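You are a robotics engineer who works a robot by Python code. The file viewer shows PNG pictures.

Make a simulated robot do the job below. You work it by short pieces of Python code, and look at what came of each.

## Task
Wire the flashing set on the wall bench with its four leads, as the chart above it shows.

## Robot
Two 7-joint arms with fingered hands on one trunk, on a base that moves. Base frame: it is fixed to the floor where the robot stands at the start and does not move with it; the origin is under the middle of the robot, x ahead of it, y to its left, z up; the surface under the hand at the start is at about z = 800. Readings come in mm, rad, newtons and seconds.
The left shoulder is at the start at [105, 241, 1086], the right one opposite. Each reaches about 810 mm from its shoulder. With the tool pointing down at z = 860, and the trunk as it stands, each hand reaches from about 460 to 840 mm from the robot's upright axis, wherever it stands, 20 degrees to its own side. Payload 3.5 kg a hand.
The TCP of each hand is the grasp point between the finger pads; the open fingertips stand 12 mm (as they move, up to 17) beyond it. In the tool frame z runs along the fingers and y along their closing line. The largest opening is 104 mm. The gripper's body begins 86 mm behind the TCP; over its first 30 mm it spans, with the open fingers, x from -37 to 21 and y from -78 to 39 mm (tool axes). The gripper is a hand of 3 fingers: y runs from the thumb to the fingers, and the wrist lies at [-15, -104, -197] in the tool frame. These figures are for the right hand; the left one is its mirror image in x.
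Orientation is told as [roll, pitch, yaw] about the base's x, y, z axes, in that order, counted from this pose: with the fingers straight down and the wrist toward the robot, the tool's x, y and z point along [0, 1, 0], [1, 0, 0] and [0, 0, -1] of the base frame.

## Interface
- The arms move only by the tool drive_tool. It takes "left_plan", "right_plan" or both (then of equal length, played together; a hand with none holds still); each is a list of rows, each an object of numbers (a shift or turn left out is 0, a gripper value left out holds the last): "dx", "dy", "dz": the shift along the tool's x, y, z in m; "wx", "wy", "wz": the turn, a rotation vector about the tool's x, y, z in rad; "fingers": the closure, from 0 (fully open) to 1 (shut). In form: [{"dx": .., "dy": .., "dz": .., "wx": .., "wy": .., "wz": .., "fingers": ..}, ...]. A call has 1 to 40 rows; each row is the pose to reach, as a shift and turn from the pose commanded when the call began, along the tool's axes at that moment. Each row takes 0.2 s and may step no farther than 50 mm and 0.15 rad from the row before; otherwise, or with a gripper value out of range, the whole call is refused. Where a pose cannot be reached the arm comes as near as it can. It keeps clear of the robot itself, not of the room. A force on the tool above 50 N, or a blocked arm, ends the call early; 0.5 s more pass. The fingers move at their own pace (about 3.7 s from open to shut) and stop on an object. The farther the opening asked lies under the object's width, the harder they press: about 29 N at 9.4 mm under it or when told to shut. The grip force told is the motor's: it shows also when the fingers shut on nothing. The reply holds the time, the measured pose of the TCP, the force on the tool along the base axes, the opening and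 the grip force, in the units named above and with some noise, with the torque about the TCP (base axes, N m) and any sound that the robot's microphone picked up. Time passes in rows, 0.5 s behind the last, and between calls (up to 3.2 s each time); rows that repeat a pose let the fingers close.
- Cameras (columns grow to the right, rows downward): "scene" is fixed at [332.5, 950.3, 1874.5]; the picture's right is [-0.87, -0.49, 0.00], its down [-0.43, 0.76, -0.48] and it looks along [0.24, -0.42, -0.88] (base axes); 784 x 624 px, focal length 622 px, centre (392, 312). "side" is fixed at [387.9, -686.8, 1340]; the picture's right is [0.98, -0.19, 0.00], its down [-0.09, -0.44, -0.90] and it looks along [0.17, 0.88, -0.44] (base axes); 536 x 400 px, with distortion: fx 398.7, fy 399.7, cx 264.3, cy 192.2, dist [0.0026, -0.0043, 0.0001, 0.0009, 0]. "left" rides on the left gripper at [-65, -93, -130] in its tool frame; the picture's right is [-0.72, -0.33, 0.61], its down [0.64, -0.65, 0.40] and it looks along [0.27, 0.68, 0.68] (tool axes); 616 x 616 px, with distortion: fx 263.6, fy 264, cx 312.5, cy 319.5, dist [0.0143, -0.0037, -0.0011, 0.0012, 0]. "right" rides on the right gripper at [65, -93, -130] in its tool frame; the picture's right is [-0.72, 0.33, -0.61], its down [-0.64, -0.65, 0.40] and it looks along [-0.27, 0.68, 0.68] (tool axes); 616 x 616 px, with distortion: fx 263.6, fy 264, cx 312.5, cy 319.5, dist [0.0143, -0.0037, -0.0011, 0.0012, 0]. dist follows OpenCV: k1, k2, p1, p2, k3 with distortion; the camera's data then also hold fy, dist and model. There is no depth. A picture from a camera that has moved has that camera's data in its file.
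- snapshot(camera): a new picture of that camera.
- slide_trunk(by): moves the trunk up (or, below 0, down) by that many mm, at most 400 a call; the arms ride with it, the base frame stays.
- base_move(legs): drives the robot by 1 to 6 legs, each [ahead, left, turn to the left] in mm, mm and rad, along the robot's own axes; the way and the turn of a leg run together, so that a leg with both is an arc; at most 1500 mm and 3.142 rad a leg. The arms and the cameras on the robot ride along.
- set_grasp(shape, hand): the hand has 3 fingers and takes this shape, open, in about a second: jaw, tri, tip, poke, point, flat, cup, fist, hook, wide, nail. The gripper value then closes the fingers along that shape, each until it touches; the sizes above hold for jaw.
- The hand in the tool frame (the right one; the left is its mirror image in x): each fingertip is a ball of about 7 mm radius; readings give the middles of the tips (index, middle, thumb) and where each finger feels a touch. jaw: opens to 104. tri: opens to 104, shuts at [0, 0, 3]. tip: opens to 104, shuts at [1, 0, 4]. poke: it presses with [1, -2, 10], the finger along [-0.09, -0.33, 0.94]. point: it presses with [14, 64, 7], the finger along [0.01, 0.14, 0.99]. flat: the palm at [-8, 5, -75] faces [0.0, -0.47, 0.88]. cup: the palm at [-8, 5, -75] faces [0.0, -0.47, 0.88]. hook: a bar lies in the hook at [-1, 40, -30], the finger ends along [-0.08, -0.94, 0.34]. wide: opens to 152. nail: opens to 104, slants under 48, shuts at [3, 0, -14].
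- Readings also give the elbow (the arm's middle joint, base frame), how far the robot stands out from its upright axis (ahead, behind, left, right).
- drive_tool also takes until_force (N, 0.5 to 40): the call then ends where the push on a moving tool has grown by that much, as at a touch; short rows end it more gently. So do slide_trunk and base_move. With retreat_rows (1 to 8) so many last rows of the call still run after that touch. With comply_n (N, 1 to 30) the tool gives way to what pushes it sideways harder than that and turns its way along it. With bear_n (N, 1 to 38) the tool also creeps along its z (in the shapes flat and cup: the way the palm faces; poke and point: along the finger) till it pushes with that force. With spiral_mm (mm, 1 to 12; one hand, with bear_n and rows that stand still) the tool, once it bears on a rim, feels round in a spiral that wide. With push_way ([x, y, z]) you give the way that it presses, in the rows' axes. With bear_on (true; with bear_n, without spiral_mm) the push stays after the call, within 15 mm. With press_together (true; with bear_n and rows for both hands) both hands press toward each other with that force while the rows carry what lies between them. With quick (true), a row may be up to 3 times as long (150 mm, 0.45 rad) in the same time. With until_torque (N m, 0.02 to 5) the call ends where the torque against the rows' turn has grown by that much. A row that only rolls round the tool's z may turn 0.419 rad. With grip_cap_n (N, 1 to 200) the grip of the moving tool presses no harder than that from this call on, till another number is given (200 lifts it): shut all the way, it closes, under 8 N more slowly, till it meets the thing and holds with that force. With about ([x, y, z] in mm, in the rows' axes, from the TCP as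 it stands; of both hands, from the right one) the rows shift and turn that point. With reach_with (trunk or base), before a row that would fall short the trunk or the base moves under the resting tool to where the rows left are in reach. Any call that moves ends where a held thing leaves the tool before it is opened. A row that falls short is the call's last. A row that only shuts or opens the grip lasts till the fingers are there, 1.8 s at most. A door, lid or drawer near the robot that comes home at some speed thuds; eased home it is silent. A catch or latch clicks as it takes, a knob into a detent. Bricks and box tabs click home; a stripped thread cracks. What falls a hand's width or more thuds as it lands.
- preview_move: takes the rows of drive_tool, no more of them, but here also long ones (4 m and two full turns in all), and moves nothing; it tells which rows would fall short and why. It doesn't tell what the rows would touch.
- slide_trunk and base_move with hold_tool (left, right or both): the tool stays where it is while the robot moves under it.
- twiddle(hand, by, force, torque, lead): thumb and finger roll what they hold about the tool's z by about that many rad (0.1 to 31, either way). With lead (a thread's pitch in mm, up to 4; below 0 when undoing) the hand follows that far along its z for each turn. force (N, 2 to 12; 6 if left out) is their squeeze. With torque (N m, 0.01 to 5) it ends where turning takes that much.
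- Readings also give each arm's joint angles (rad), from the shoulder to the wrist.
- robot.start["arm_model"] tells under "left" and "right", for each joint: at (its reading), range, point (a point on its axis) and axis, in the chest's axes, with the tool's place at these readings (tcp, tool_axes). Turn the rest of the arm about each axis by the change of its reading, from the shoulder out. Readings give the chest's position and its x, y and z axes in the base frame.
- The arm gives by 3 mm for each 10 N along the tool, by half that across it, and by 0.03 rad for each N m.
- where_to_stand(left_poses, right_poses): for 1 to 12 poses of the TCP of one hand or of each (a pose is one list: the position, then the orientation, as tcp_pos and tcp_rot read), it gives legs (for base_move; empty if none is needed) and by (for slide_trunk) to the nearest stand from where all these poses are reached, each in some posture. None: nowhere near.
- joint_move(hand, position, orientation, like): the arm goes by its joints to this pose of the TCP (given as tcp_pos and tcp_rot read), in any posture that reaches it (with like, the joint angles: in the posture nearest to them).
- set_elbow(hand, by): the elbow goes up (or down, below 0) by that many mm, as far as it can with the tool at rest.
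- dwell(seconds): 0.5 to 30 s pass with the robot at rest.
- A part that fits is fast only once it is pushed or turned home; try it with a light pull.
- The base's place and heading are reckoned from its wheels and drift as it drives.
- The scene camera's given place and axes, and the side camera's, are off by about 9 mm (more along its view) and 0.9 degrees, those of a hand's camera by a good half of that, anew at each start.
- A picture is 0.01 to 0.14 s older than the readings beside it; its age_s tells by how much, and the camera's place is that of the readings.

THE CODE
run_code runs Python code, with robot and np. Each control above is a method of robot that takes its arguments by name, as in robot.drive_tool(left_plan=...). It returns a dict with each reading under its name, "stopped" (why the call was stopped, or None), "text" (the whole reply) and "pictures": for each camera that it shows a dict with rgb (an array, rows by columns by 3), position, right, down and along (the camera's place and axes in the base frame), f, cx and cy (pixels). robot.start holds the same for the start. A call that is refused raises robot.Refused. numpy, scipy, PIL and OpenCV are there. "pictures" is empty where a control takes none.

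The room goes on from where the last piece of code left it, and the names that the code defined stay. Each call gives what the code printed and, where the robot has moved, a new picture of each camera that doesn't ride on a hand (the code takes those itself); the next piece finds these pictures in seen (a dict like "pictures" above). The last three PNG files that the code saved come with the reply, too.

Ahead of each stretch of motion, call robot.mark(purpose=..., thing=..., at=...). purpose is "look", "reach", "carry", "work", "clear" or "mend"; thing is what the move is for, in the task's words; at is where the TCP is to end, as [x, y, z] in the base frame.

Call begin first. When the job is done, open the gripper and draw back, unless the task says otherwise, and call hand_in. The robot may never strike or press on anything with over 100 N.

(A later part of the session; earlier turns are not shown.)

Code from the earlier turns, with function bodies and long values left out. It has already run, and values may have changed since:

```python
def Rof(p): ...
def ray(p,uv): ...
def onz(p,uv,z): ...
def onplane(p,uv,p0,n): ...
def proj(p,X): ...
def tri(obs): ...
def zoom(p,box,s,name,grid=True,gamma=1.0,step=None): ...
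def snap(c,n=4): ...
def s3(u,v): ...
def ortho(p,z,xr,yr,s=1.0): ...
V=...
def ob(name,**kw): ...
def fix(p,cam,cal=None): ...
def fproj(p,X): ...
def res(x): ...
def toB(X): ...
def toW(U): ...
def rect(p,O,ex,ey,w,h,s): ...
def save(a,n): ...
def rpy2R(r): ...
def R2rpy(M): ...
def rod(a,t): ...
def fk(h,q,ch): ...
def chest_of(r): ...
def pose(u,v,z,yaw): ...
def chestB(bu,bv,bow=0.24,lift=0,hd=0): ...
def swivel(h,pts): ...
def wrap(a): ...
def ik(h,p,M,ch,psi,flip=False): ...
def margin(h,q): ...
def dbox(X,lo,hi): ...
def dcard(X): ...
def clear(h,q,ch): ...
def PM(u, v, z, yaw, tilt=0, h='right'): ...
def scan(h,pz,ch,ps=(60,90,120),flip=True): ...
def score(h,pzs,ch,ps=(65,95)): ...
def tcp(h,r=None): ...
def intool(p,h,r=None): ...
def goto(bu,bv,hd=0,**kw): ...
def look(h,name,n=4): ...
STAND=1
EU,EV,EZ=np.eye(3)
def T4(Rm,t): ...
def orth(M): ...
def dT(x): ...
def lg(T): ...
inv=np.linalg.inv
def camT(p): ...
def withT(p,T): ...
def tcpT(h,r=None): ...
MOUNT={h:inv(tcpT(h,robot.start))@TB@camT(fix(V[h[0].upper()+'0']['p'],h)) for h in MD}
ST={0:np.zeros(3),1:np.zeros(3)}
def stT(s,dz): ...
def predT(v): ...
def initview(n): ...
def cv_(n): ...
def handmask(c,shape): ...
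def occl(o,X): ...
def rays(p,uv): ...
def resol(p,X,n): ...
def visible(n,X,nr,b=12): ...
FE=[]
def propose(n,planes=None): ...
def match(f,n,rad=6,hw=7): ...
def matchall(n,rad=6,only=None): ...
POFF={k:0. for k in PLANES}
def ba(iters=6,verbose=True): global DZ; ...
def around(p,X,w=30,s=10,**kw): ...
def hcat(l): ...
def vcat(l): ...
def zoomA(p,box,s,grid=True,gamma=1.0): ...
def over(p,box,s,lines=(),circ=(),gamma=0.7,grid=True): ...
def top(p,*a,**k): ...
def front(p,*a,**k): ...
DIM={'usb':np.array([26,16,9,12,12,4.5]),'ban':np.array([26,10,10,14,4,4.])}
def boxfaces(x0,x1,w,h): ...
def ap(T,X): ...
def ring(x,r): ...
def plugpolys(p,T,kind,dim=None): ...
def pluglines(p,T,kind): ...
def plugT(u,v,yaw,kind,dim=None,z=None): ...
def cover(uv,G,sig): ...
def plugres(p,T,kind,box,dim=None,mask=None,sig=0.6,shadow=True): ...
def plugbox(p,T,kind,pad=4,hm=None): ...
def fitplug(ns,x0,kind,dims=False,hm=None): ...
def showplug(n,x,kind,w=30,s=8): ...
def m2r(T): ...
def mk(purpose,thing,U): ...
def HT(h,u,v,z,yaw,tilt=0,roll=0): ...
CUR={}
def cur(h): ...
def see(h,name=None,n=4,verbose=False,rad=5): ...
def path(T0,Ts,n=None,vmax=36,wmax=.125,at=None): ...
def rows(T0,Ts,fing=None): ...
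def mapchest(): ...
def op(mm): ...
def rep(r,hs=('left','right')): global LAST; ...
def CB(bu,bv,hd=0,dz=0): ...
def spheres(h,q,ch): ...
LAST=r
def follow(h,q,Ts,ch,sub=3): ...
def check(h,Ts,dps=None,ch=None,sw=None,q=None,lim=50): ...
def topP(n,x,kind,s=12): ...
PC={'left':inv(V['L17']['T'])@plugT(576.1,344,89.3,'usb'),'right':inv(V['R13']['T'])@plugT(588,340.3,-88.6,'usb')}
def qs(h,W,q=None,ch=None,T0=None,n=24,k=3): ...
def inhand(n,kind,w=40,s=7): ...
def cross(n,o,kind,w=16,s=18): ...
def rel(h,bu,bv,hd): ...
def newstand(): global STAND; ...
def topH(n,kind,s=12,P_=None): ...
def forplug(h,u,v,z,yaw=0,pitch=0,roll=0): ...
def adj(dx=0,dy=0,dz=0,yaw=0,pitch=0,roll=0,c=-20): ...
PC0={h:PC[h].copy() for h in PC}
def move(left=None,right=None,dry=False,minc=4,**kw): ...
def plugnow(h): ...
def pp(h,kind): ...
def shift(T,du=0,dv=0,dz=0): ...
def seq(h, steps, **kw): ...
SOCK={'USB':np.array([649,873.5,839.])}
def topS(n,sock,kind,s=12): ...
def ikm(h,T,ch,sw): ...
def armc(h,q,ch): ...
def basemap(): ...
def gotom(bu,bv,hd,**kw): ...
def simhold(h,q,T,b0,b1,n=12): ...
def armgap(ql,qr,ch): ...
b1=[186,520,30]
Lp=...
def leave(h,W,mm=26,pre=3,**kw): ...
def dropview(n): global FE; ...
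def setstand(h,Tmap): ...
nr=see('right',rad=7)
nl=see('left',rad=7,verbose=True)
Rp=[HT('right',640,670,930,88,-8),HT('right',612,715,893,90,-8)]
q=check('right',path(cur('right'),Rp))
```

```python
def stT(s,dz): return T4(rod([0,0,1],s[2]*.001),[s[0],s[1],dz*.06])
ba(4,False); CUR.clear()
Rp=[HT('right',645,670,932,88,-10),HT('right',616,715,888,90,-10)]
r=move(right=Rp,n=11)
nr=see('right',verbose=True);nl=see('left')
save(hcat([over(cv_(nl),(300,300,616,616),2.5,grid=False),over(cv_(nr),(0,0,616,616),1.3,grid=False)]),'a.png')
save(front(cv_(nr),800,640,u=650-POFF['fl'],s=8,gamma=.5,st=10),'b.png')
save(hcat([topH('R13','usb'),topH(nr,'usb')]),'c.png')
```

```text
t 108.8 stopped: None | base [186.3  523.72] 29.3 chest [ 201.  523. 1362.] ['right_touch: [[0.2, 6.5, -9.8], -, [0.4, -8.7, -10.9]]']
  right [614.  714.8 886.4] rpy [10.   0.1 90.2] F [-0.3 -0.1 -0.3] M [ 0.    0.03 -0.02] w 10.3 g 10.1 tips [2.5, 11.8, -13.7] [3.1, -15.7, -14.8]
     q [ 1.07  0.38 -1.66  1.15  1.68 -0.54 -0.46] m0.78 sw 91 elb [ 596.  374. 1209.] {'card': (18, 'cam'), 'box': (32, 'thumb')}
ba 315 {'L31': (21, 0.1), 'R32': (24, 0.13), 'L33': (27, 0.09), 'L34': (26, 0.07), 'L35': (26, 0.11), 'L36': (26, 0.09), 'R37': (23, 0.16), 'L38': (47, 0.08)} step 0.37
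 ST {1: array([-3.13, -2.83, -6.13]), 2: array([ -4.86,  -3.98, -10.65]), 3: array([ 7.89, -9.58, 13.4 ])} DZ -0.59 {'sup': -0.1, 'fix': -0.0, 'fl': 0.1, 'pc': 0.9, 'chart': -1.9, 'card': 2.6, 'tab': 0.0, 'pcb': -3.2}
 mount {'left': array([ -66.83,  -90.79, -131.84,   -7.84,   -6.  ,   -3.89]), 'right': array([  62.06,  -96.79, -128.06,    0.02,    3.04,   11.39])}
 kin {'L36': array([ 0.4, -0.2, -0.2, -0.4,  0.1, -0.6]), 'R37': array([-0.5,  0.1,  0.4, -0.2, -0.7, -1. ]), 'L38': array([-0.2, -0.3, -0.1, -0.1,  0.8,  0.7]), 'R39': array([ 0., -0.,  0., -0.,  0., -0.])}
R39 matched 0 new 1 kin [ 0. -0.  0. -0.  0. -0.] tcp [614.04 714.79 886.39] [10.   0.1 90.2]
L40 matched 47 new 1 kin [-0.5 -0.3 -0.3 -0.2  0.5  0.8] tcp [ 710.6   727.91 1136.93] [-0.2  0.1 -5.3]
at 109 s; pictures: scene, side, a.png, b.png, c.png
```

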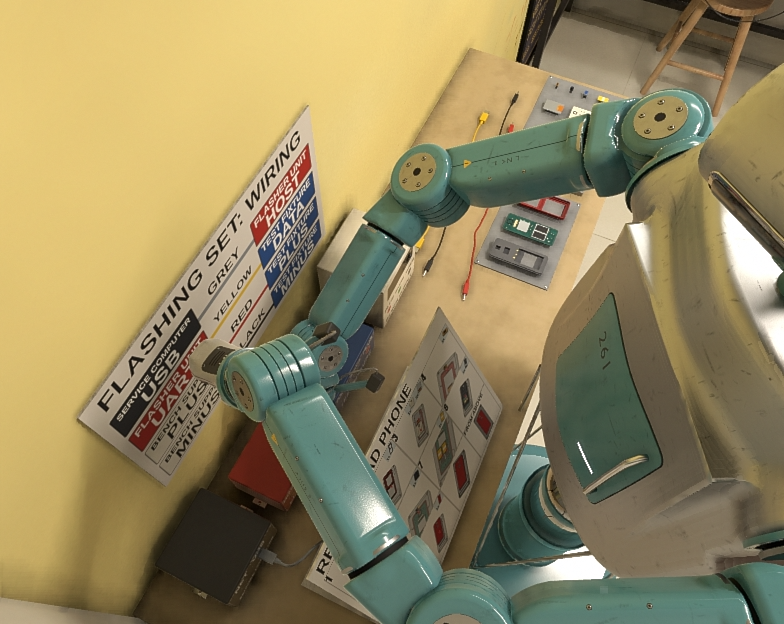

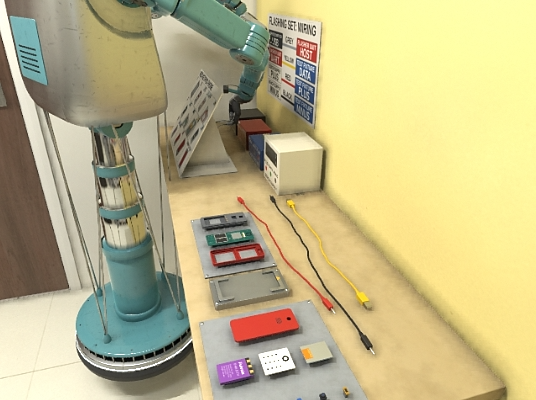

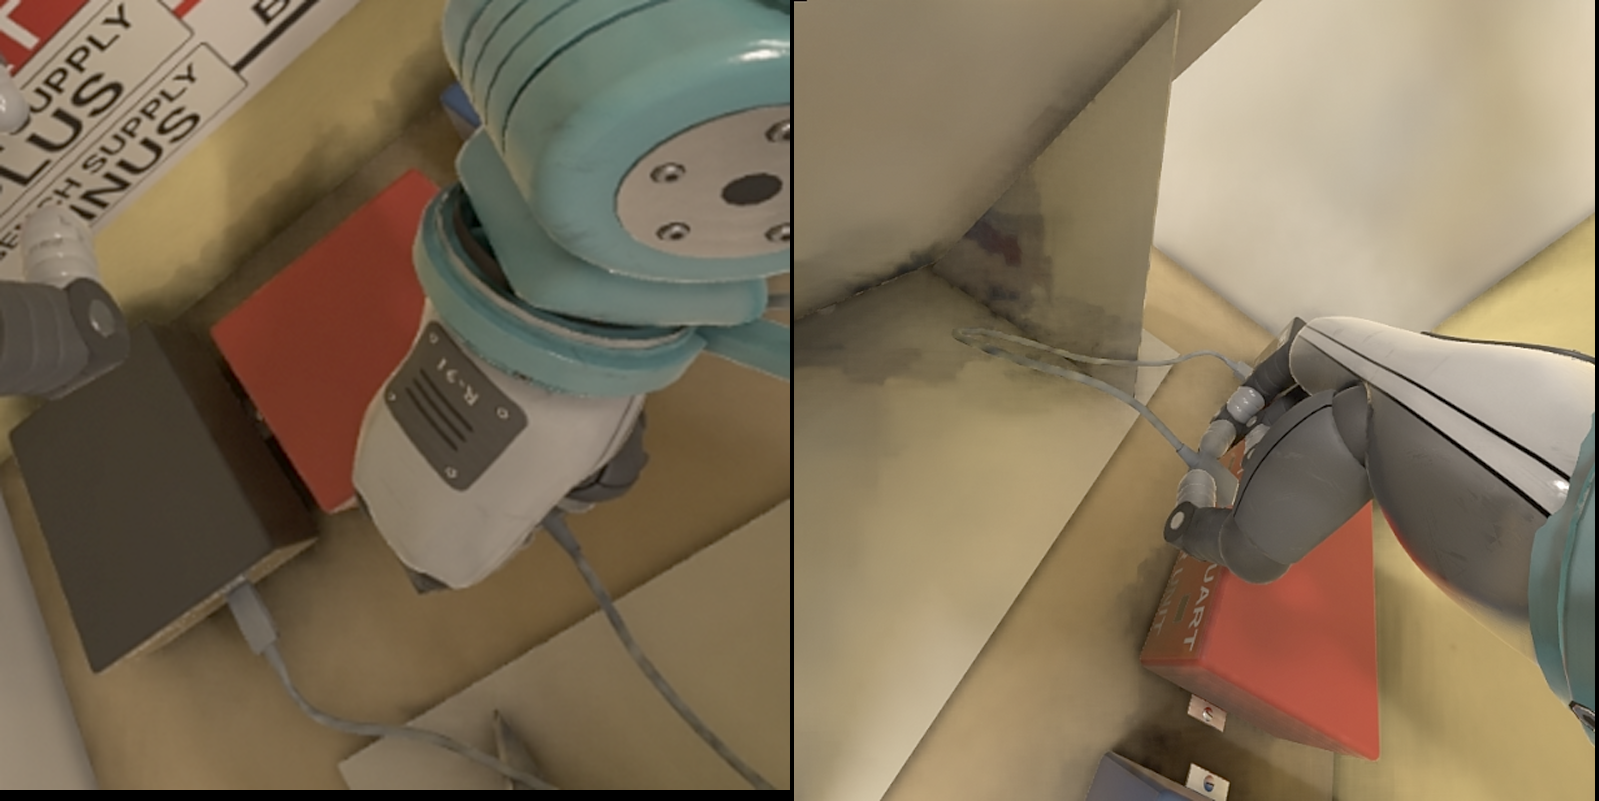

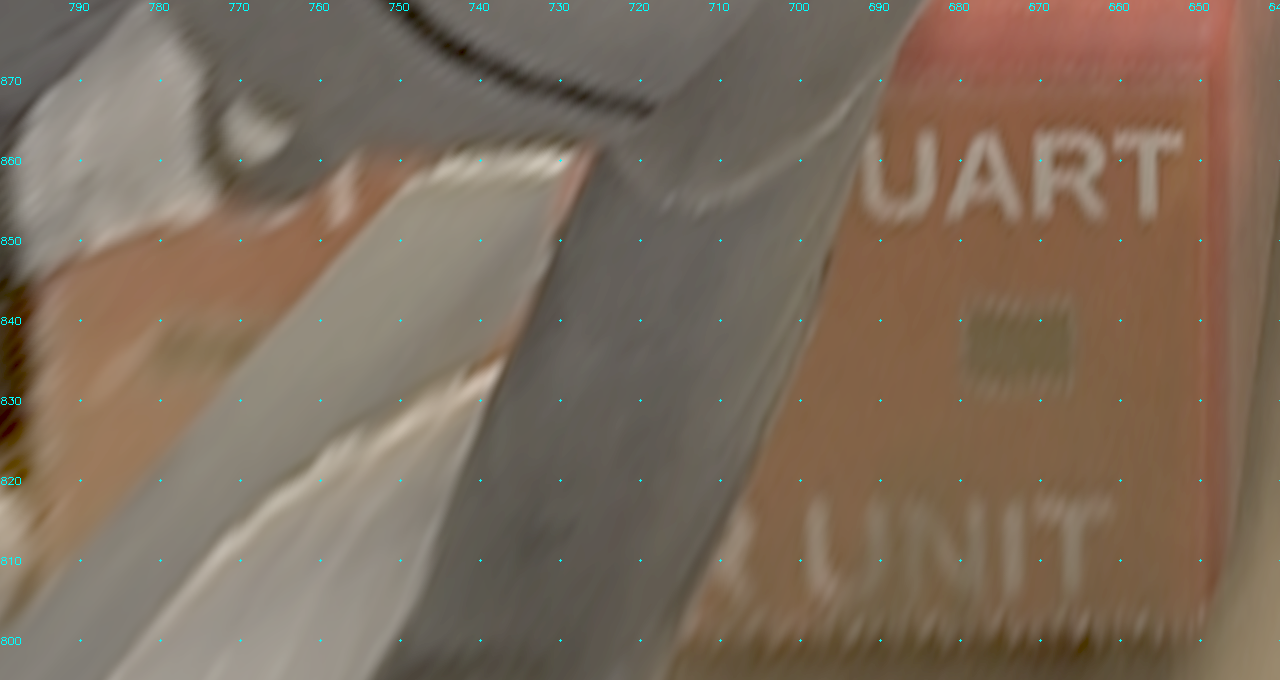

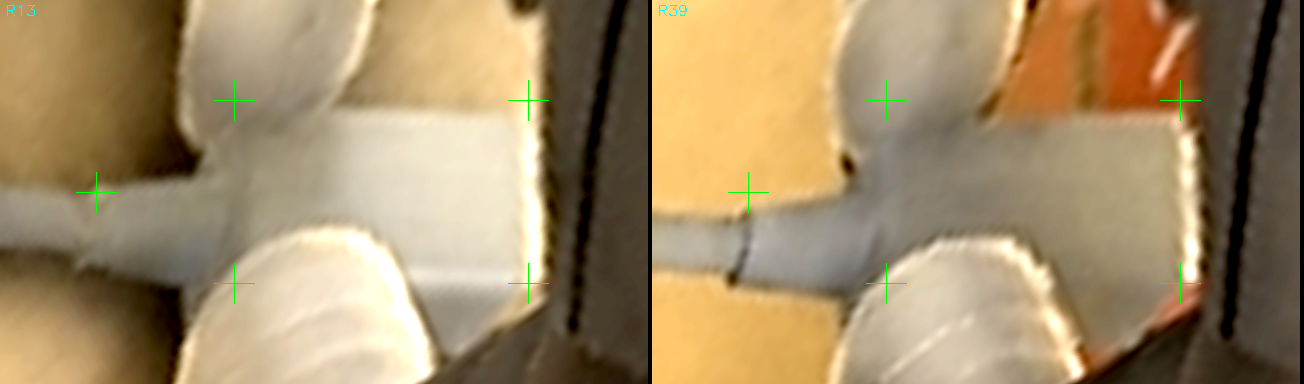

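```python
PC['right']=PC0['right']@adj(0.3,-0.8,-0.5,2,0)
T=forplug('right',631,772.3,839); print(T[:3,3])
r=move(right=[HT('right',606,750,850,89,1),T],n=9)
nr=see('right',verbose=True,n=6)
save(over(cv_(nr),(100,200,450,616),2.5),'a.png')
save(vcat([front(cv_(k),800,640,u=650-POFF['fl'],s=7,gamma=.5,st=10) for k in('R39',nr)]),'b.png')
save(hcat([topH('R13','usb',P_=PC0['right']),topH(nr,'usb')]),'c.png'); pp('right','usb')
```

```text
[615.08 774.95 829.8 ]
t 111.0 stopped: None | base [186.3  523.72] 29.3 chest [ 201.  523. 1362.] ['right_touch: [[0.1, 6.8, -10.2], -, [1.0, -9.0, -11.5]]']
  right [617.  775.3 830.8] rpy [-6.2 -0.4 88.7] F [-0.3  0.3  0.2] M [0.02 0.02 0.02] w 10.3 g 9.5 tips [2.5, 11.8, -13.7] [3.1, -15.7, -14.8]
     q [ 1.02  0.1  -1.81  0.86  1.17 -0.33 -0.06] m0.50 sw 90 elb [ 554.  447. 1187.] {'card': (22, 'fore'), 'box': (24, 'palm')}
ba 317 {'R32': (24, 0.13), 'L33': (27, 0.09), 'L34': (26, 0.07), 'L35': (26, 0.11), 'L36': (26, 0.09), 'R37': (23, 0.16), 'L38': (49, 0.06), 'L40': (48, 0.07)} step 0.38
 ST {1: array([-3.14, -2.88, -6.15]), 2: array([ -4.87,  -4.04, -10.68]), 3: array([ 7.62, -9.26, 12.85])} DZ -0.57 {'sup': -0.1, 'fix': -0.0, 'fl': 0.1, 'pc': 0.9, 'chart': -1.9, 'card': 2.5, 'tab': 0.0, 'pcb': -3.2}
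 mount {'left': array([ -66.83,  -90.74, -131.86,   -7.92,   -5.9 ,   -3.87]), 'right': array([  62.06,  -96.77, -128.01,    0.01,    3.01,   11.36])}
 kin {'L38': array([-0.1, -0.3, -0.1, -0.2,  0.6,  0.3]), 'R39': array([ 0., -0.,  0., -0.,  0., -0.]), 'L40': array([-0.5, -0.3, -0.3, -0.2,  0.5,  0.8]), 'R41': array([ 0., -0.,  0., -0.,  0., -0.])}
R41 matched 0 new 11 kin [ 0. -0.  0. -0.  0. -0.] tcp [616.96 775.26 830.85] [-6.2 -0.4 88.7]
  shoulder [632.86 772.55 840.07] tip [644.86 772.52 840.09] rpy [ 0.2 -0.1 -0.1]
at 111 s; pictures: scene, side, a.png, b.png, c.png
```

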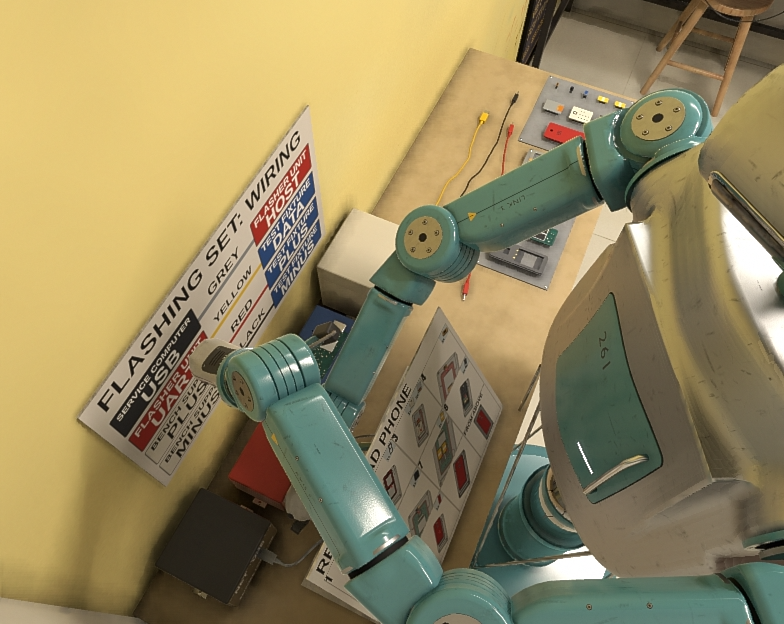

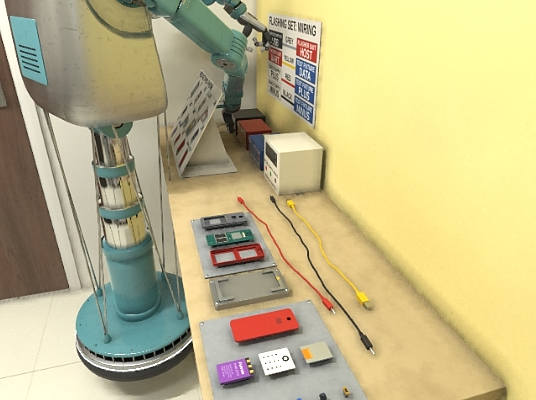

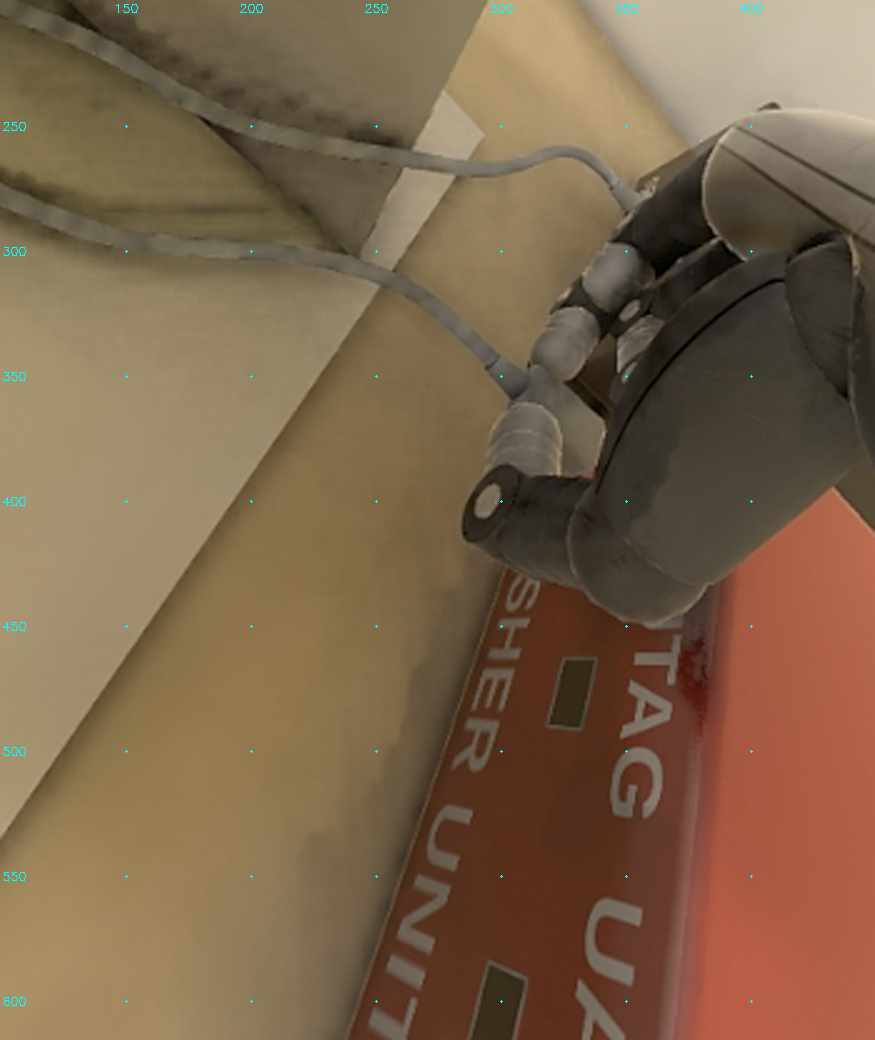

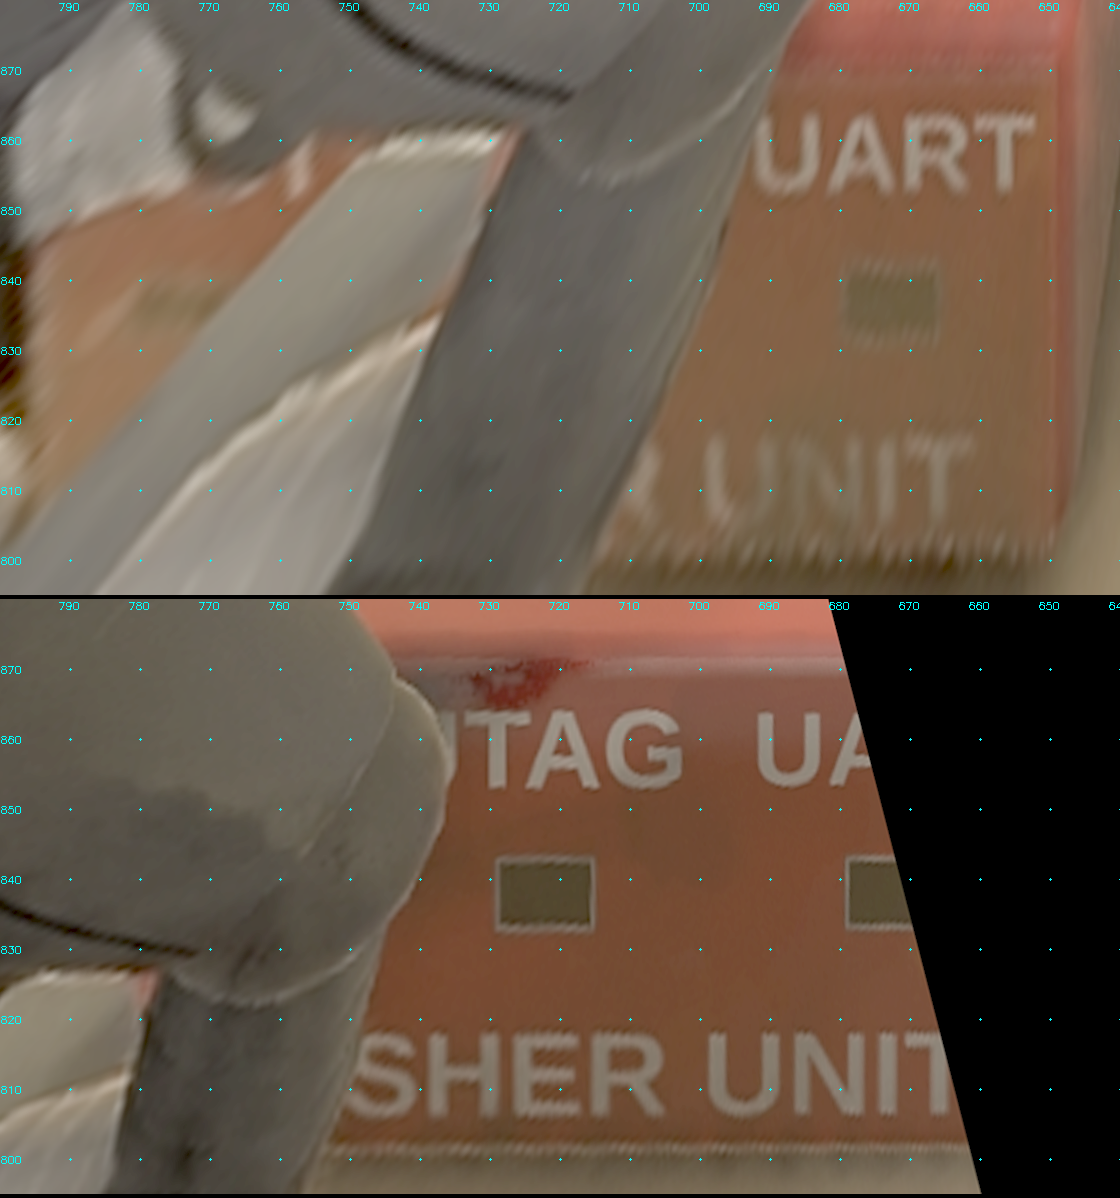

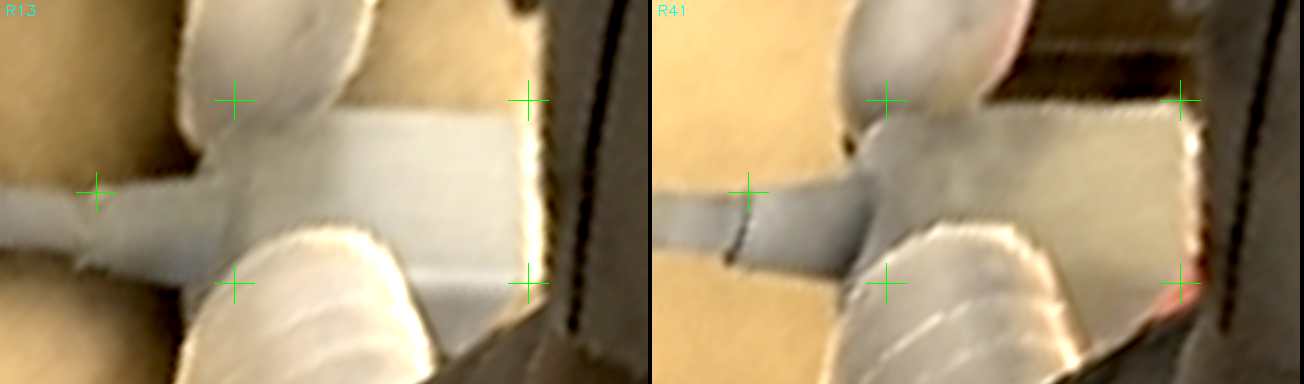

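```python
SOCK['HOST']=np.array([649.9,772.0,838.2])
def enter(h,sock,kind,depth=-3.5,F=4.5,gap=3):
    s=SOCK[sock]; T0=cur(h); l=DIM[kind][3]; us=np.arange(-l-gap,depth+.01,1.25)
    Ts=path(T0,[forplug(h,s[0]-l-gap,s[1],s[2])],2)+[forplug(h,s[0]+u,s[1],s[2]) for u in us]
    r=robot.drive_tool(**{h+'_plan':rows(T0,Ts)},until_force=F); rep(r,[h]); return r
mk('work','grey plug into HOST of the flasher unit',forplug('right',*SOCK['HOST'])[:3,3])
enter('right','HOST','usb',depth=-2.5)
n0=nr; nr=see('right',n=6); pp('right','usb'); save(vcat([hcat([topH(n0,'usb'),topH(nr,'usb')]),front(cv_(nr),800,660,u=649.9,s=7,gamma=.5,st=10)]),'c.png')
```

```text
t 114.0 stopped: stopped in row 12 (right hand): the force on the tool changed by as much as was asked; the commanded pose now lies on the row's line, as far along as the tool got | base [186.3  523.72] 29.3 chest [ 201.  524. 1362.] ['right_touch: [[0.8, 7.2, -11.4], -, [1.4, -9.1, -11.0]]', "stopped in row 12 (right hand): the force on the tool changed by as much as was asked; the commanded pose now lies on the row's line, as far along as the tool got"]
  right [626.1 775.1 828.5] rpy [-6.   0.1 88.7] F [-1.   0.9 -0.2] M [ 0.01 -0.02 -0.03] w 10.7 g 10.0 tips [2.5, 11.8, -13.7] [3.1, -15.7, -14.8]
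     q [ 1.01  0.07 -1.79  0.78  1.32 -0.33 -0.23] m0.47 sw 90 elb [ 549.  453. 1186.] {'card': (26, 'fore'), 'box': (16, 'palm')}
R42 matched 9 new 0 kin [ 0.3  0.2  0.3  0.2  0.4 -0.1] tcp [626.56 775.28 828.48] [-6.   0.  88.7]
  shoulder [642.49 772.62 837.66] tip [654.49 772.59 837.64] rpy [-0.2  0.1 -0.1]
at 114 s; pictures: scene, side, c.png
```

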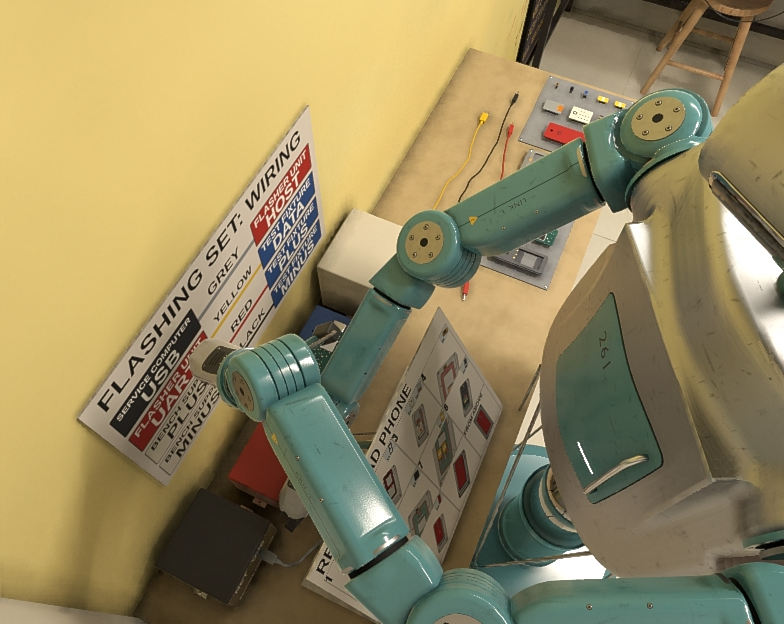

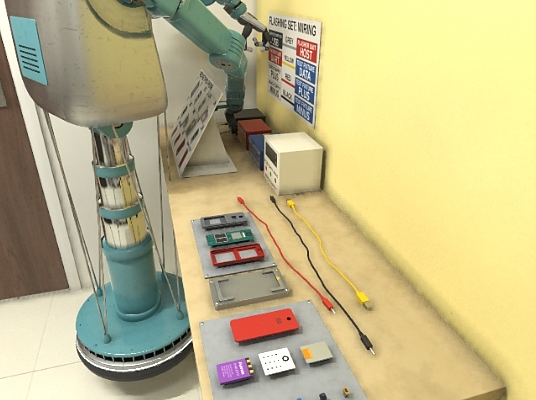

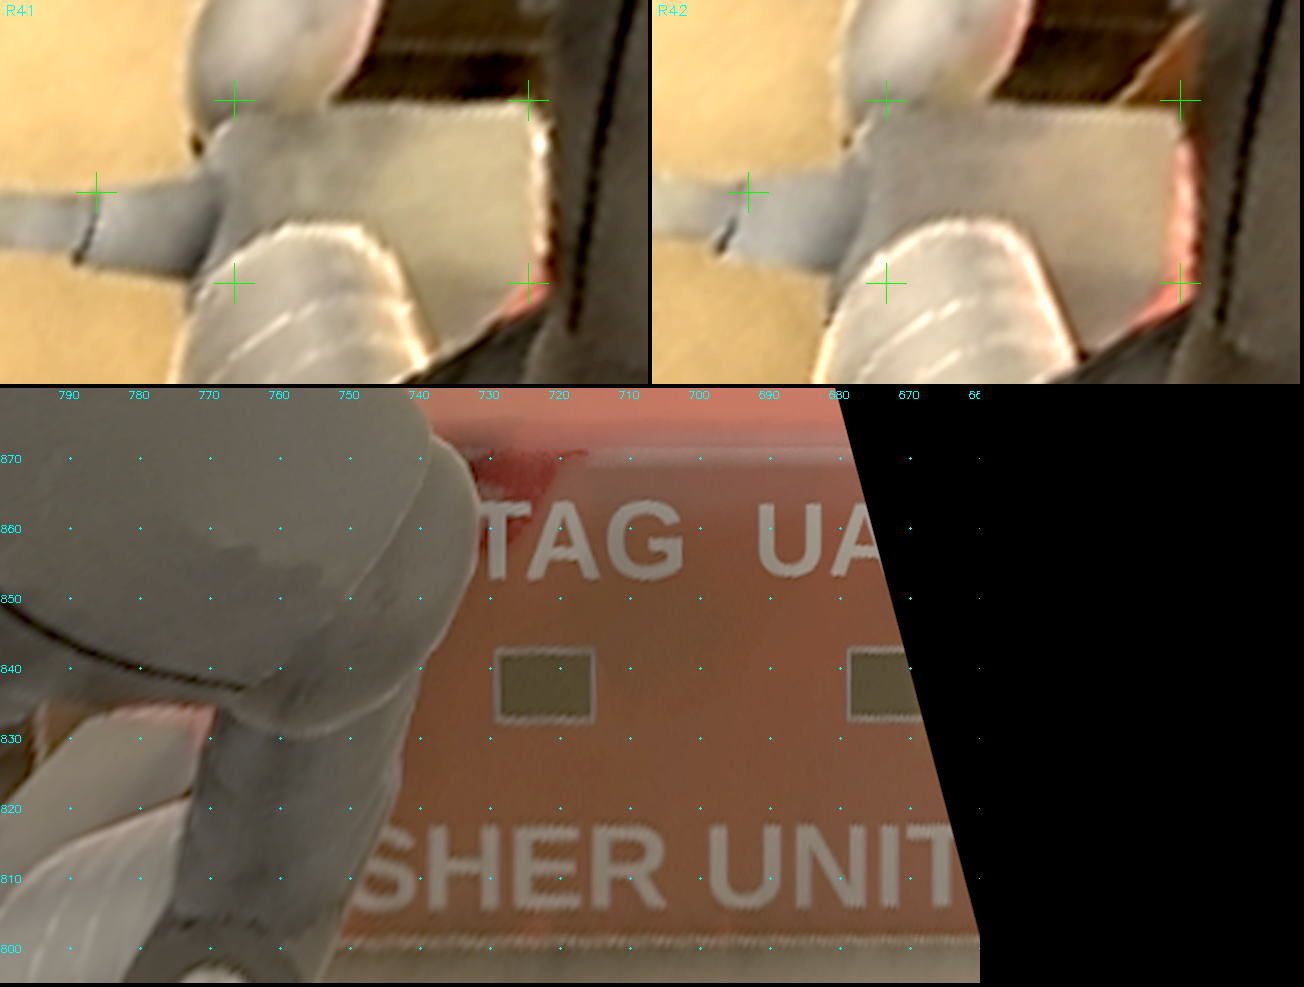

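```python
seq('right',[(1.2*i,0,0.1*i) for i in range(1,7)],until_force=8)
n0=nr; nr=see('right',n=6); pp('right','usb'); save(hcat([topS(n0,'HOST','usb'),topS(nr,'HOST','usb')]),'c.png')
```

```text
t 115.7 stopped: None | base [186.3  523.72] 29.3 chest [ 201.  524. 1363.] ['right_touch: [[1.3, 7.1, -10.3], -, [2.1, -8.7, -10.7]]']
  right [630.4 775.6 829.8] rpy [-5.9  0.1 88.7] F [-6.   0.9 -0.4] M [ 0.02 -0.12  0.01] w 10.8 g 10.1 tips [2.5, 11.8, -13.7] [3.5, -14.8, -14.6]
     q [ 1.01  0.07 -1.78  0.76  1.38 -0.34 -0.3 ] m0.47 sw 90 elb [ 549.  454. 1187.] {'card': (29, 'fore'), 'box': (14, 'thumb')}
R43 matched 8 new 0 kin [-0.6  0.2 -0.1 -0.1 -0.2  0.2] tcp [630.07 775.21 829.42] [-5.9  0.1 88.7]
  shoulder [646.02 772.58 838.57] tip [658.02 772.57 838.53] rpy [-0.2  0.2 -0. ]
at 116 s; pictures: scene, side, c.png
```

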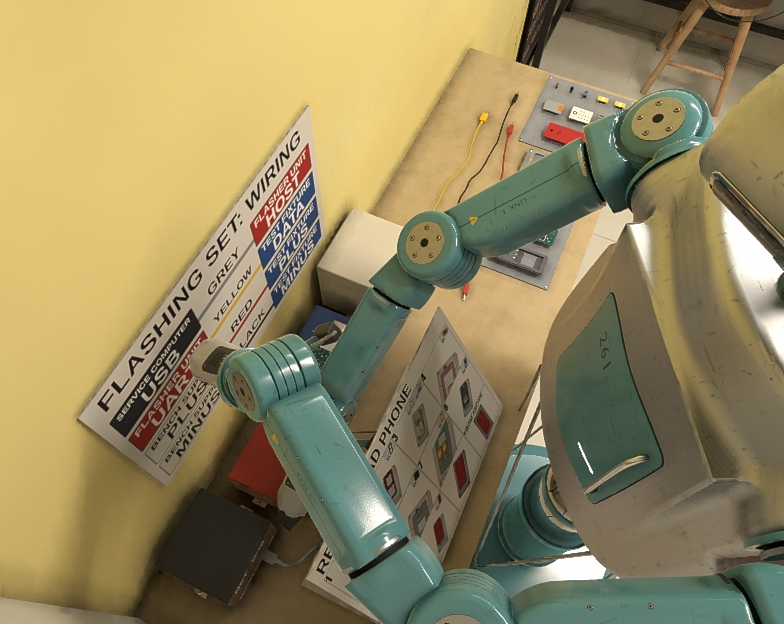

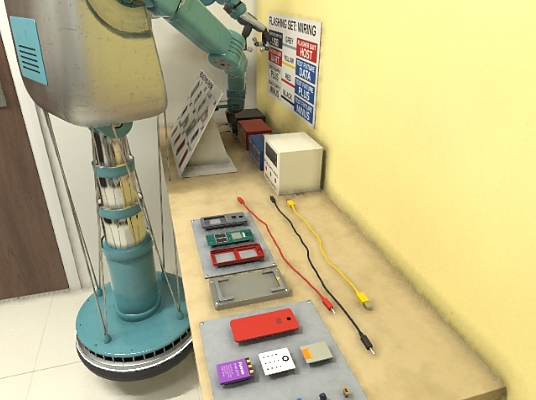

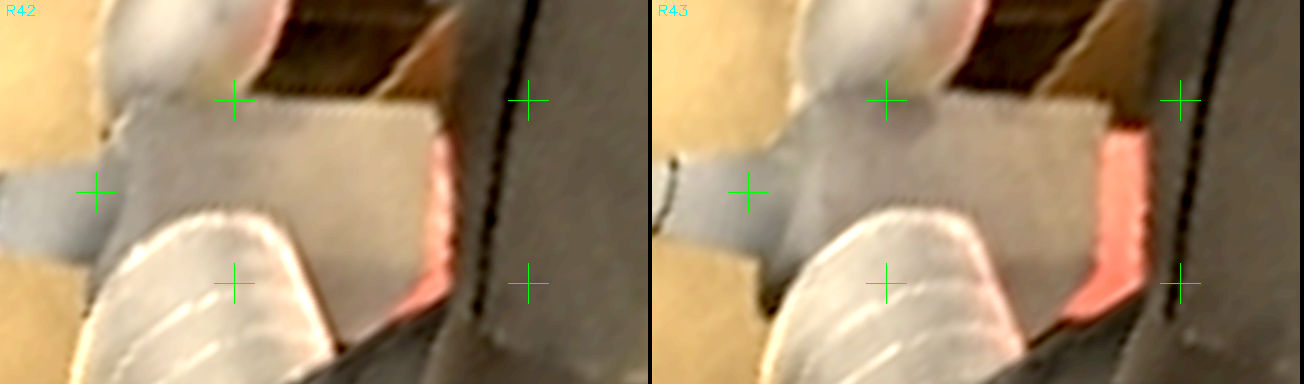

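```python
def toneck(h,du,dv,dz,mm=19,cap=8):
    o=op(mm)
    return seq(h,[(-3,0,0,o),(-3.5,0,0,o),(-4,0,0,o),((du-4)/2,0,0,o),(du,0,0,o),(du,0,0,o),(du,dv/2,dz/3,1),(du,dv,dz*.7,1),(du,dv,dz,1),(du,dv,dz,1)],grip_cap_n=cap)
toneck('right',-19.5,0,-3)
n0=nr; nr=see('right',n=6); print(ap(cur('right'),[3,-2.5,-14])); save(hcat([topS(nr,'HOST','usb'),over(cv_(nr),(275,310,365,410),5)]),'c.png')
```

```text
t 118.2 stopped: None | base [186.3  523.72] 29.3 chest [ 200.  523. 1362.] ['right_touch: [[2.7, -1.4, -11.6], -, [2.0, -5.6, -12.8]]']
  right [614.3 773.9 826.6] rpy [-6.   0.1 88.6] F [ 0.6  0.3 -0.6] M [ 0.    0.01 -0.02] w 0.3 g 8.3 tips [3.7, 3.7, -12.9] [2.5, -12.2, -15.4]
     q [ 1.01  0.09 -1.81  0.85  1.18 -0.33 -0.07] m0.49 sw 90 elb [ 551.  448. 1185.] {'card': (19, 'fore'), 'box': (23, 'palm')}
R44 matched 11 new 3 kin [ 0.1 -0.3  0.1  0.2  0.1 -0.1] tcp [614.26 774.28 826.77] [-6.   0.1 88.6]
[609.76 771.91 840.38]
at 118 s; pictures: scene, side, c.png
```

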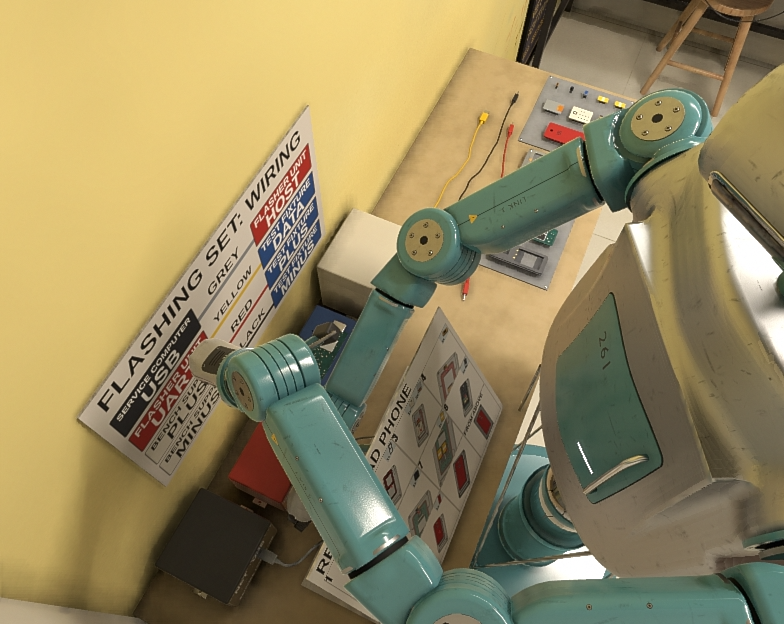

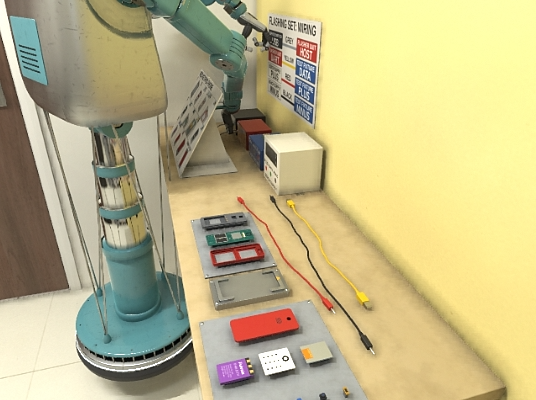

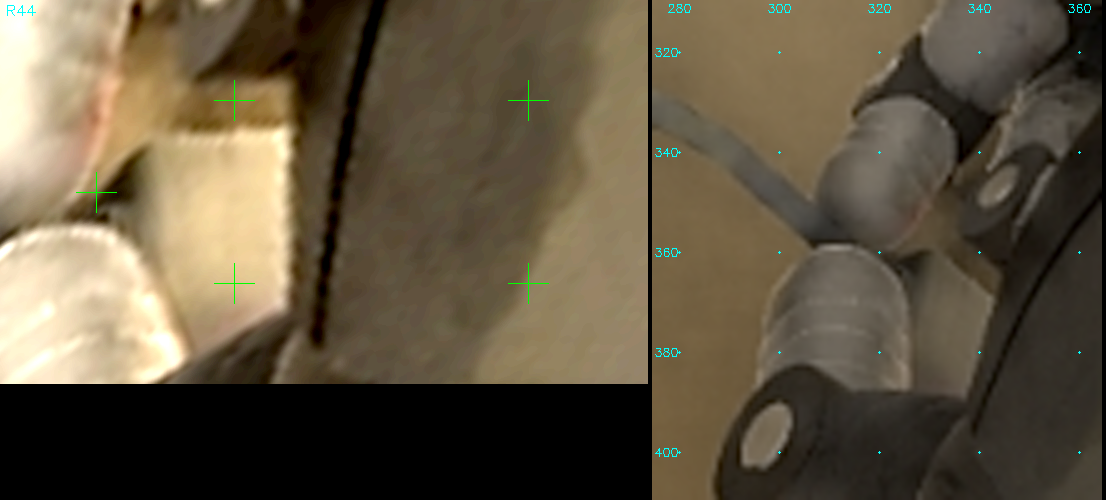

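```python
def home(h,dv=0,dz=0,n=16,F=18):
    r=seq(h,[(0,dv/2,dz/2),(1,dv,dz)]+[(1+1.4*i,dv,dz) for i in range(1,n)],until_force=F); return 'snap' in r['text'] or 'click' in r['text']
def tug(h,d=6.5): return seq(h,[(-d*.35,0,0),(-d*.7,0,0),(-d,0,0),(-d,0,0),(-d,0,0)])
ok=home('right',1.4,0.3)
if ok: tug('right')
nr=see('right',n=6); print(ok,ap(cur('right'),[3,-2.5,-14])); save(hcat([topS(nr,'HOST','usb'),over(cv_(nr),(275,310,365,410),5)]),'c.png')
```

```text
t 122.2 stopped: stopped in row 17 (right hand): the force on the tool changed by as much as was asked; the commanded pose now lies on the row's line, as far along as the tool got | base [186.39 523.71] 29.3 chest [ 200.  524. 1363.] ['right_touch: [[3.5, -1.4, -11.8], -, [3.0, -7.1, -13.5]]', 'heard: snap', "stopped in row 17 (right hand): the force on the tool changed by as much as was asked; the commanded pose now lies on the row's line, as far along as the tool got"]
  right [622.6 779.3 824.8] rpy [-5.7 -0.1 88.9] F [-4.9 -3.1  1. ] M [ 0.06 -0.05 -0.04] w 0.0 g 8.2 tips [3.9, 4.0, -13.8] [5.1, -10.2, -14.9]
     q [ 0.99  0.05 -1.76  0.73  1.39 -0.34 -0.33] m0.45 sw 92 elb [ 541.  458. 1183.] {'card': (21, 'fore'), 'box': (16, 'palm')}
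t 123.3 stopped: None | base [186.3  523.72] 29.3 chest [ 201.  523. 1363.] ['left_mean force: [0.13, 0.45, 0.15]', 'right_mean force: [2.86, -0.13, 0.5]', 'right_touch: [[3.1, -1.1, -12.2], -, [2.6, -6.7, -13.7]]']
  right [620.3 776.2 824.7] rpy [-5.7 -0.  88.9] F [ 3.1 -0.2  0. ] M [0.02 0.03 0.01] w 0.0 g 8.1 tips [3.9, 4.0, -13.8] [3.1, -10.5, -14.8]
     q [ 1.    0.07 -1.78  0.78  1.31 -0.33 -0.23] m0.47 sw 91 elb [ 546.  453. 1184.] {'card': (21, 'fore'), 'box': (18, 'palm')}
R45 matched 13 new 1 kin [ 0.4 -0.5  0.3  0.2  0.3  0.1] tcp [620.37 776.88 825.06] [-5.7 -0.1 88.9]
True [615.95 774.46 838.69]
at 123 s; pictures: scene, side, c.png
```

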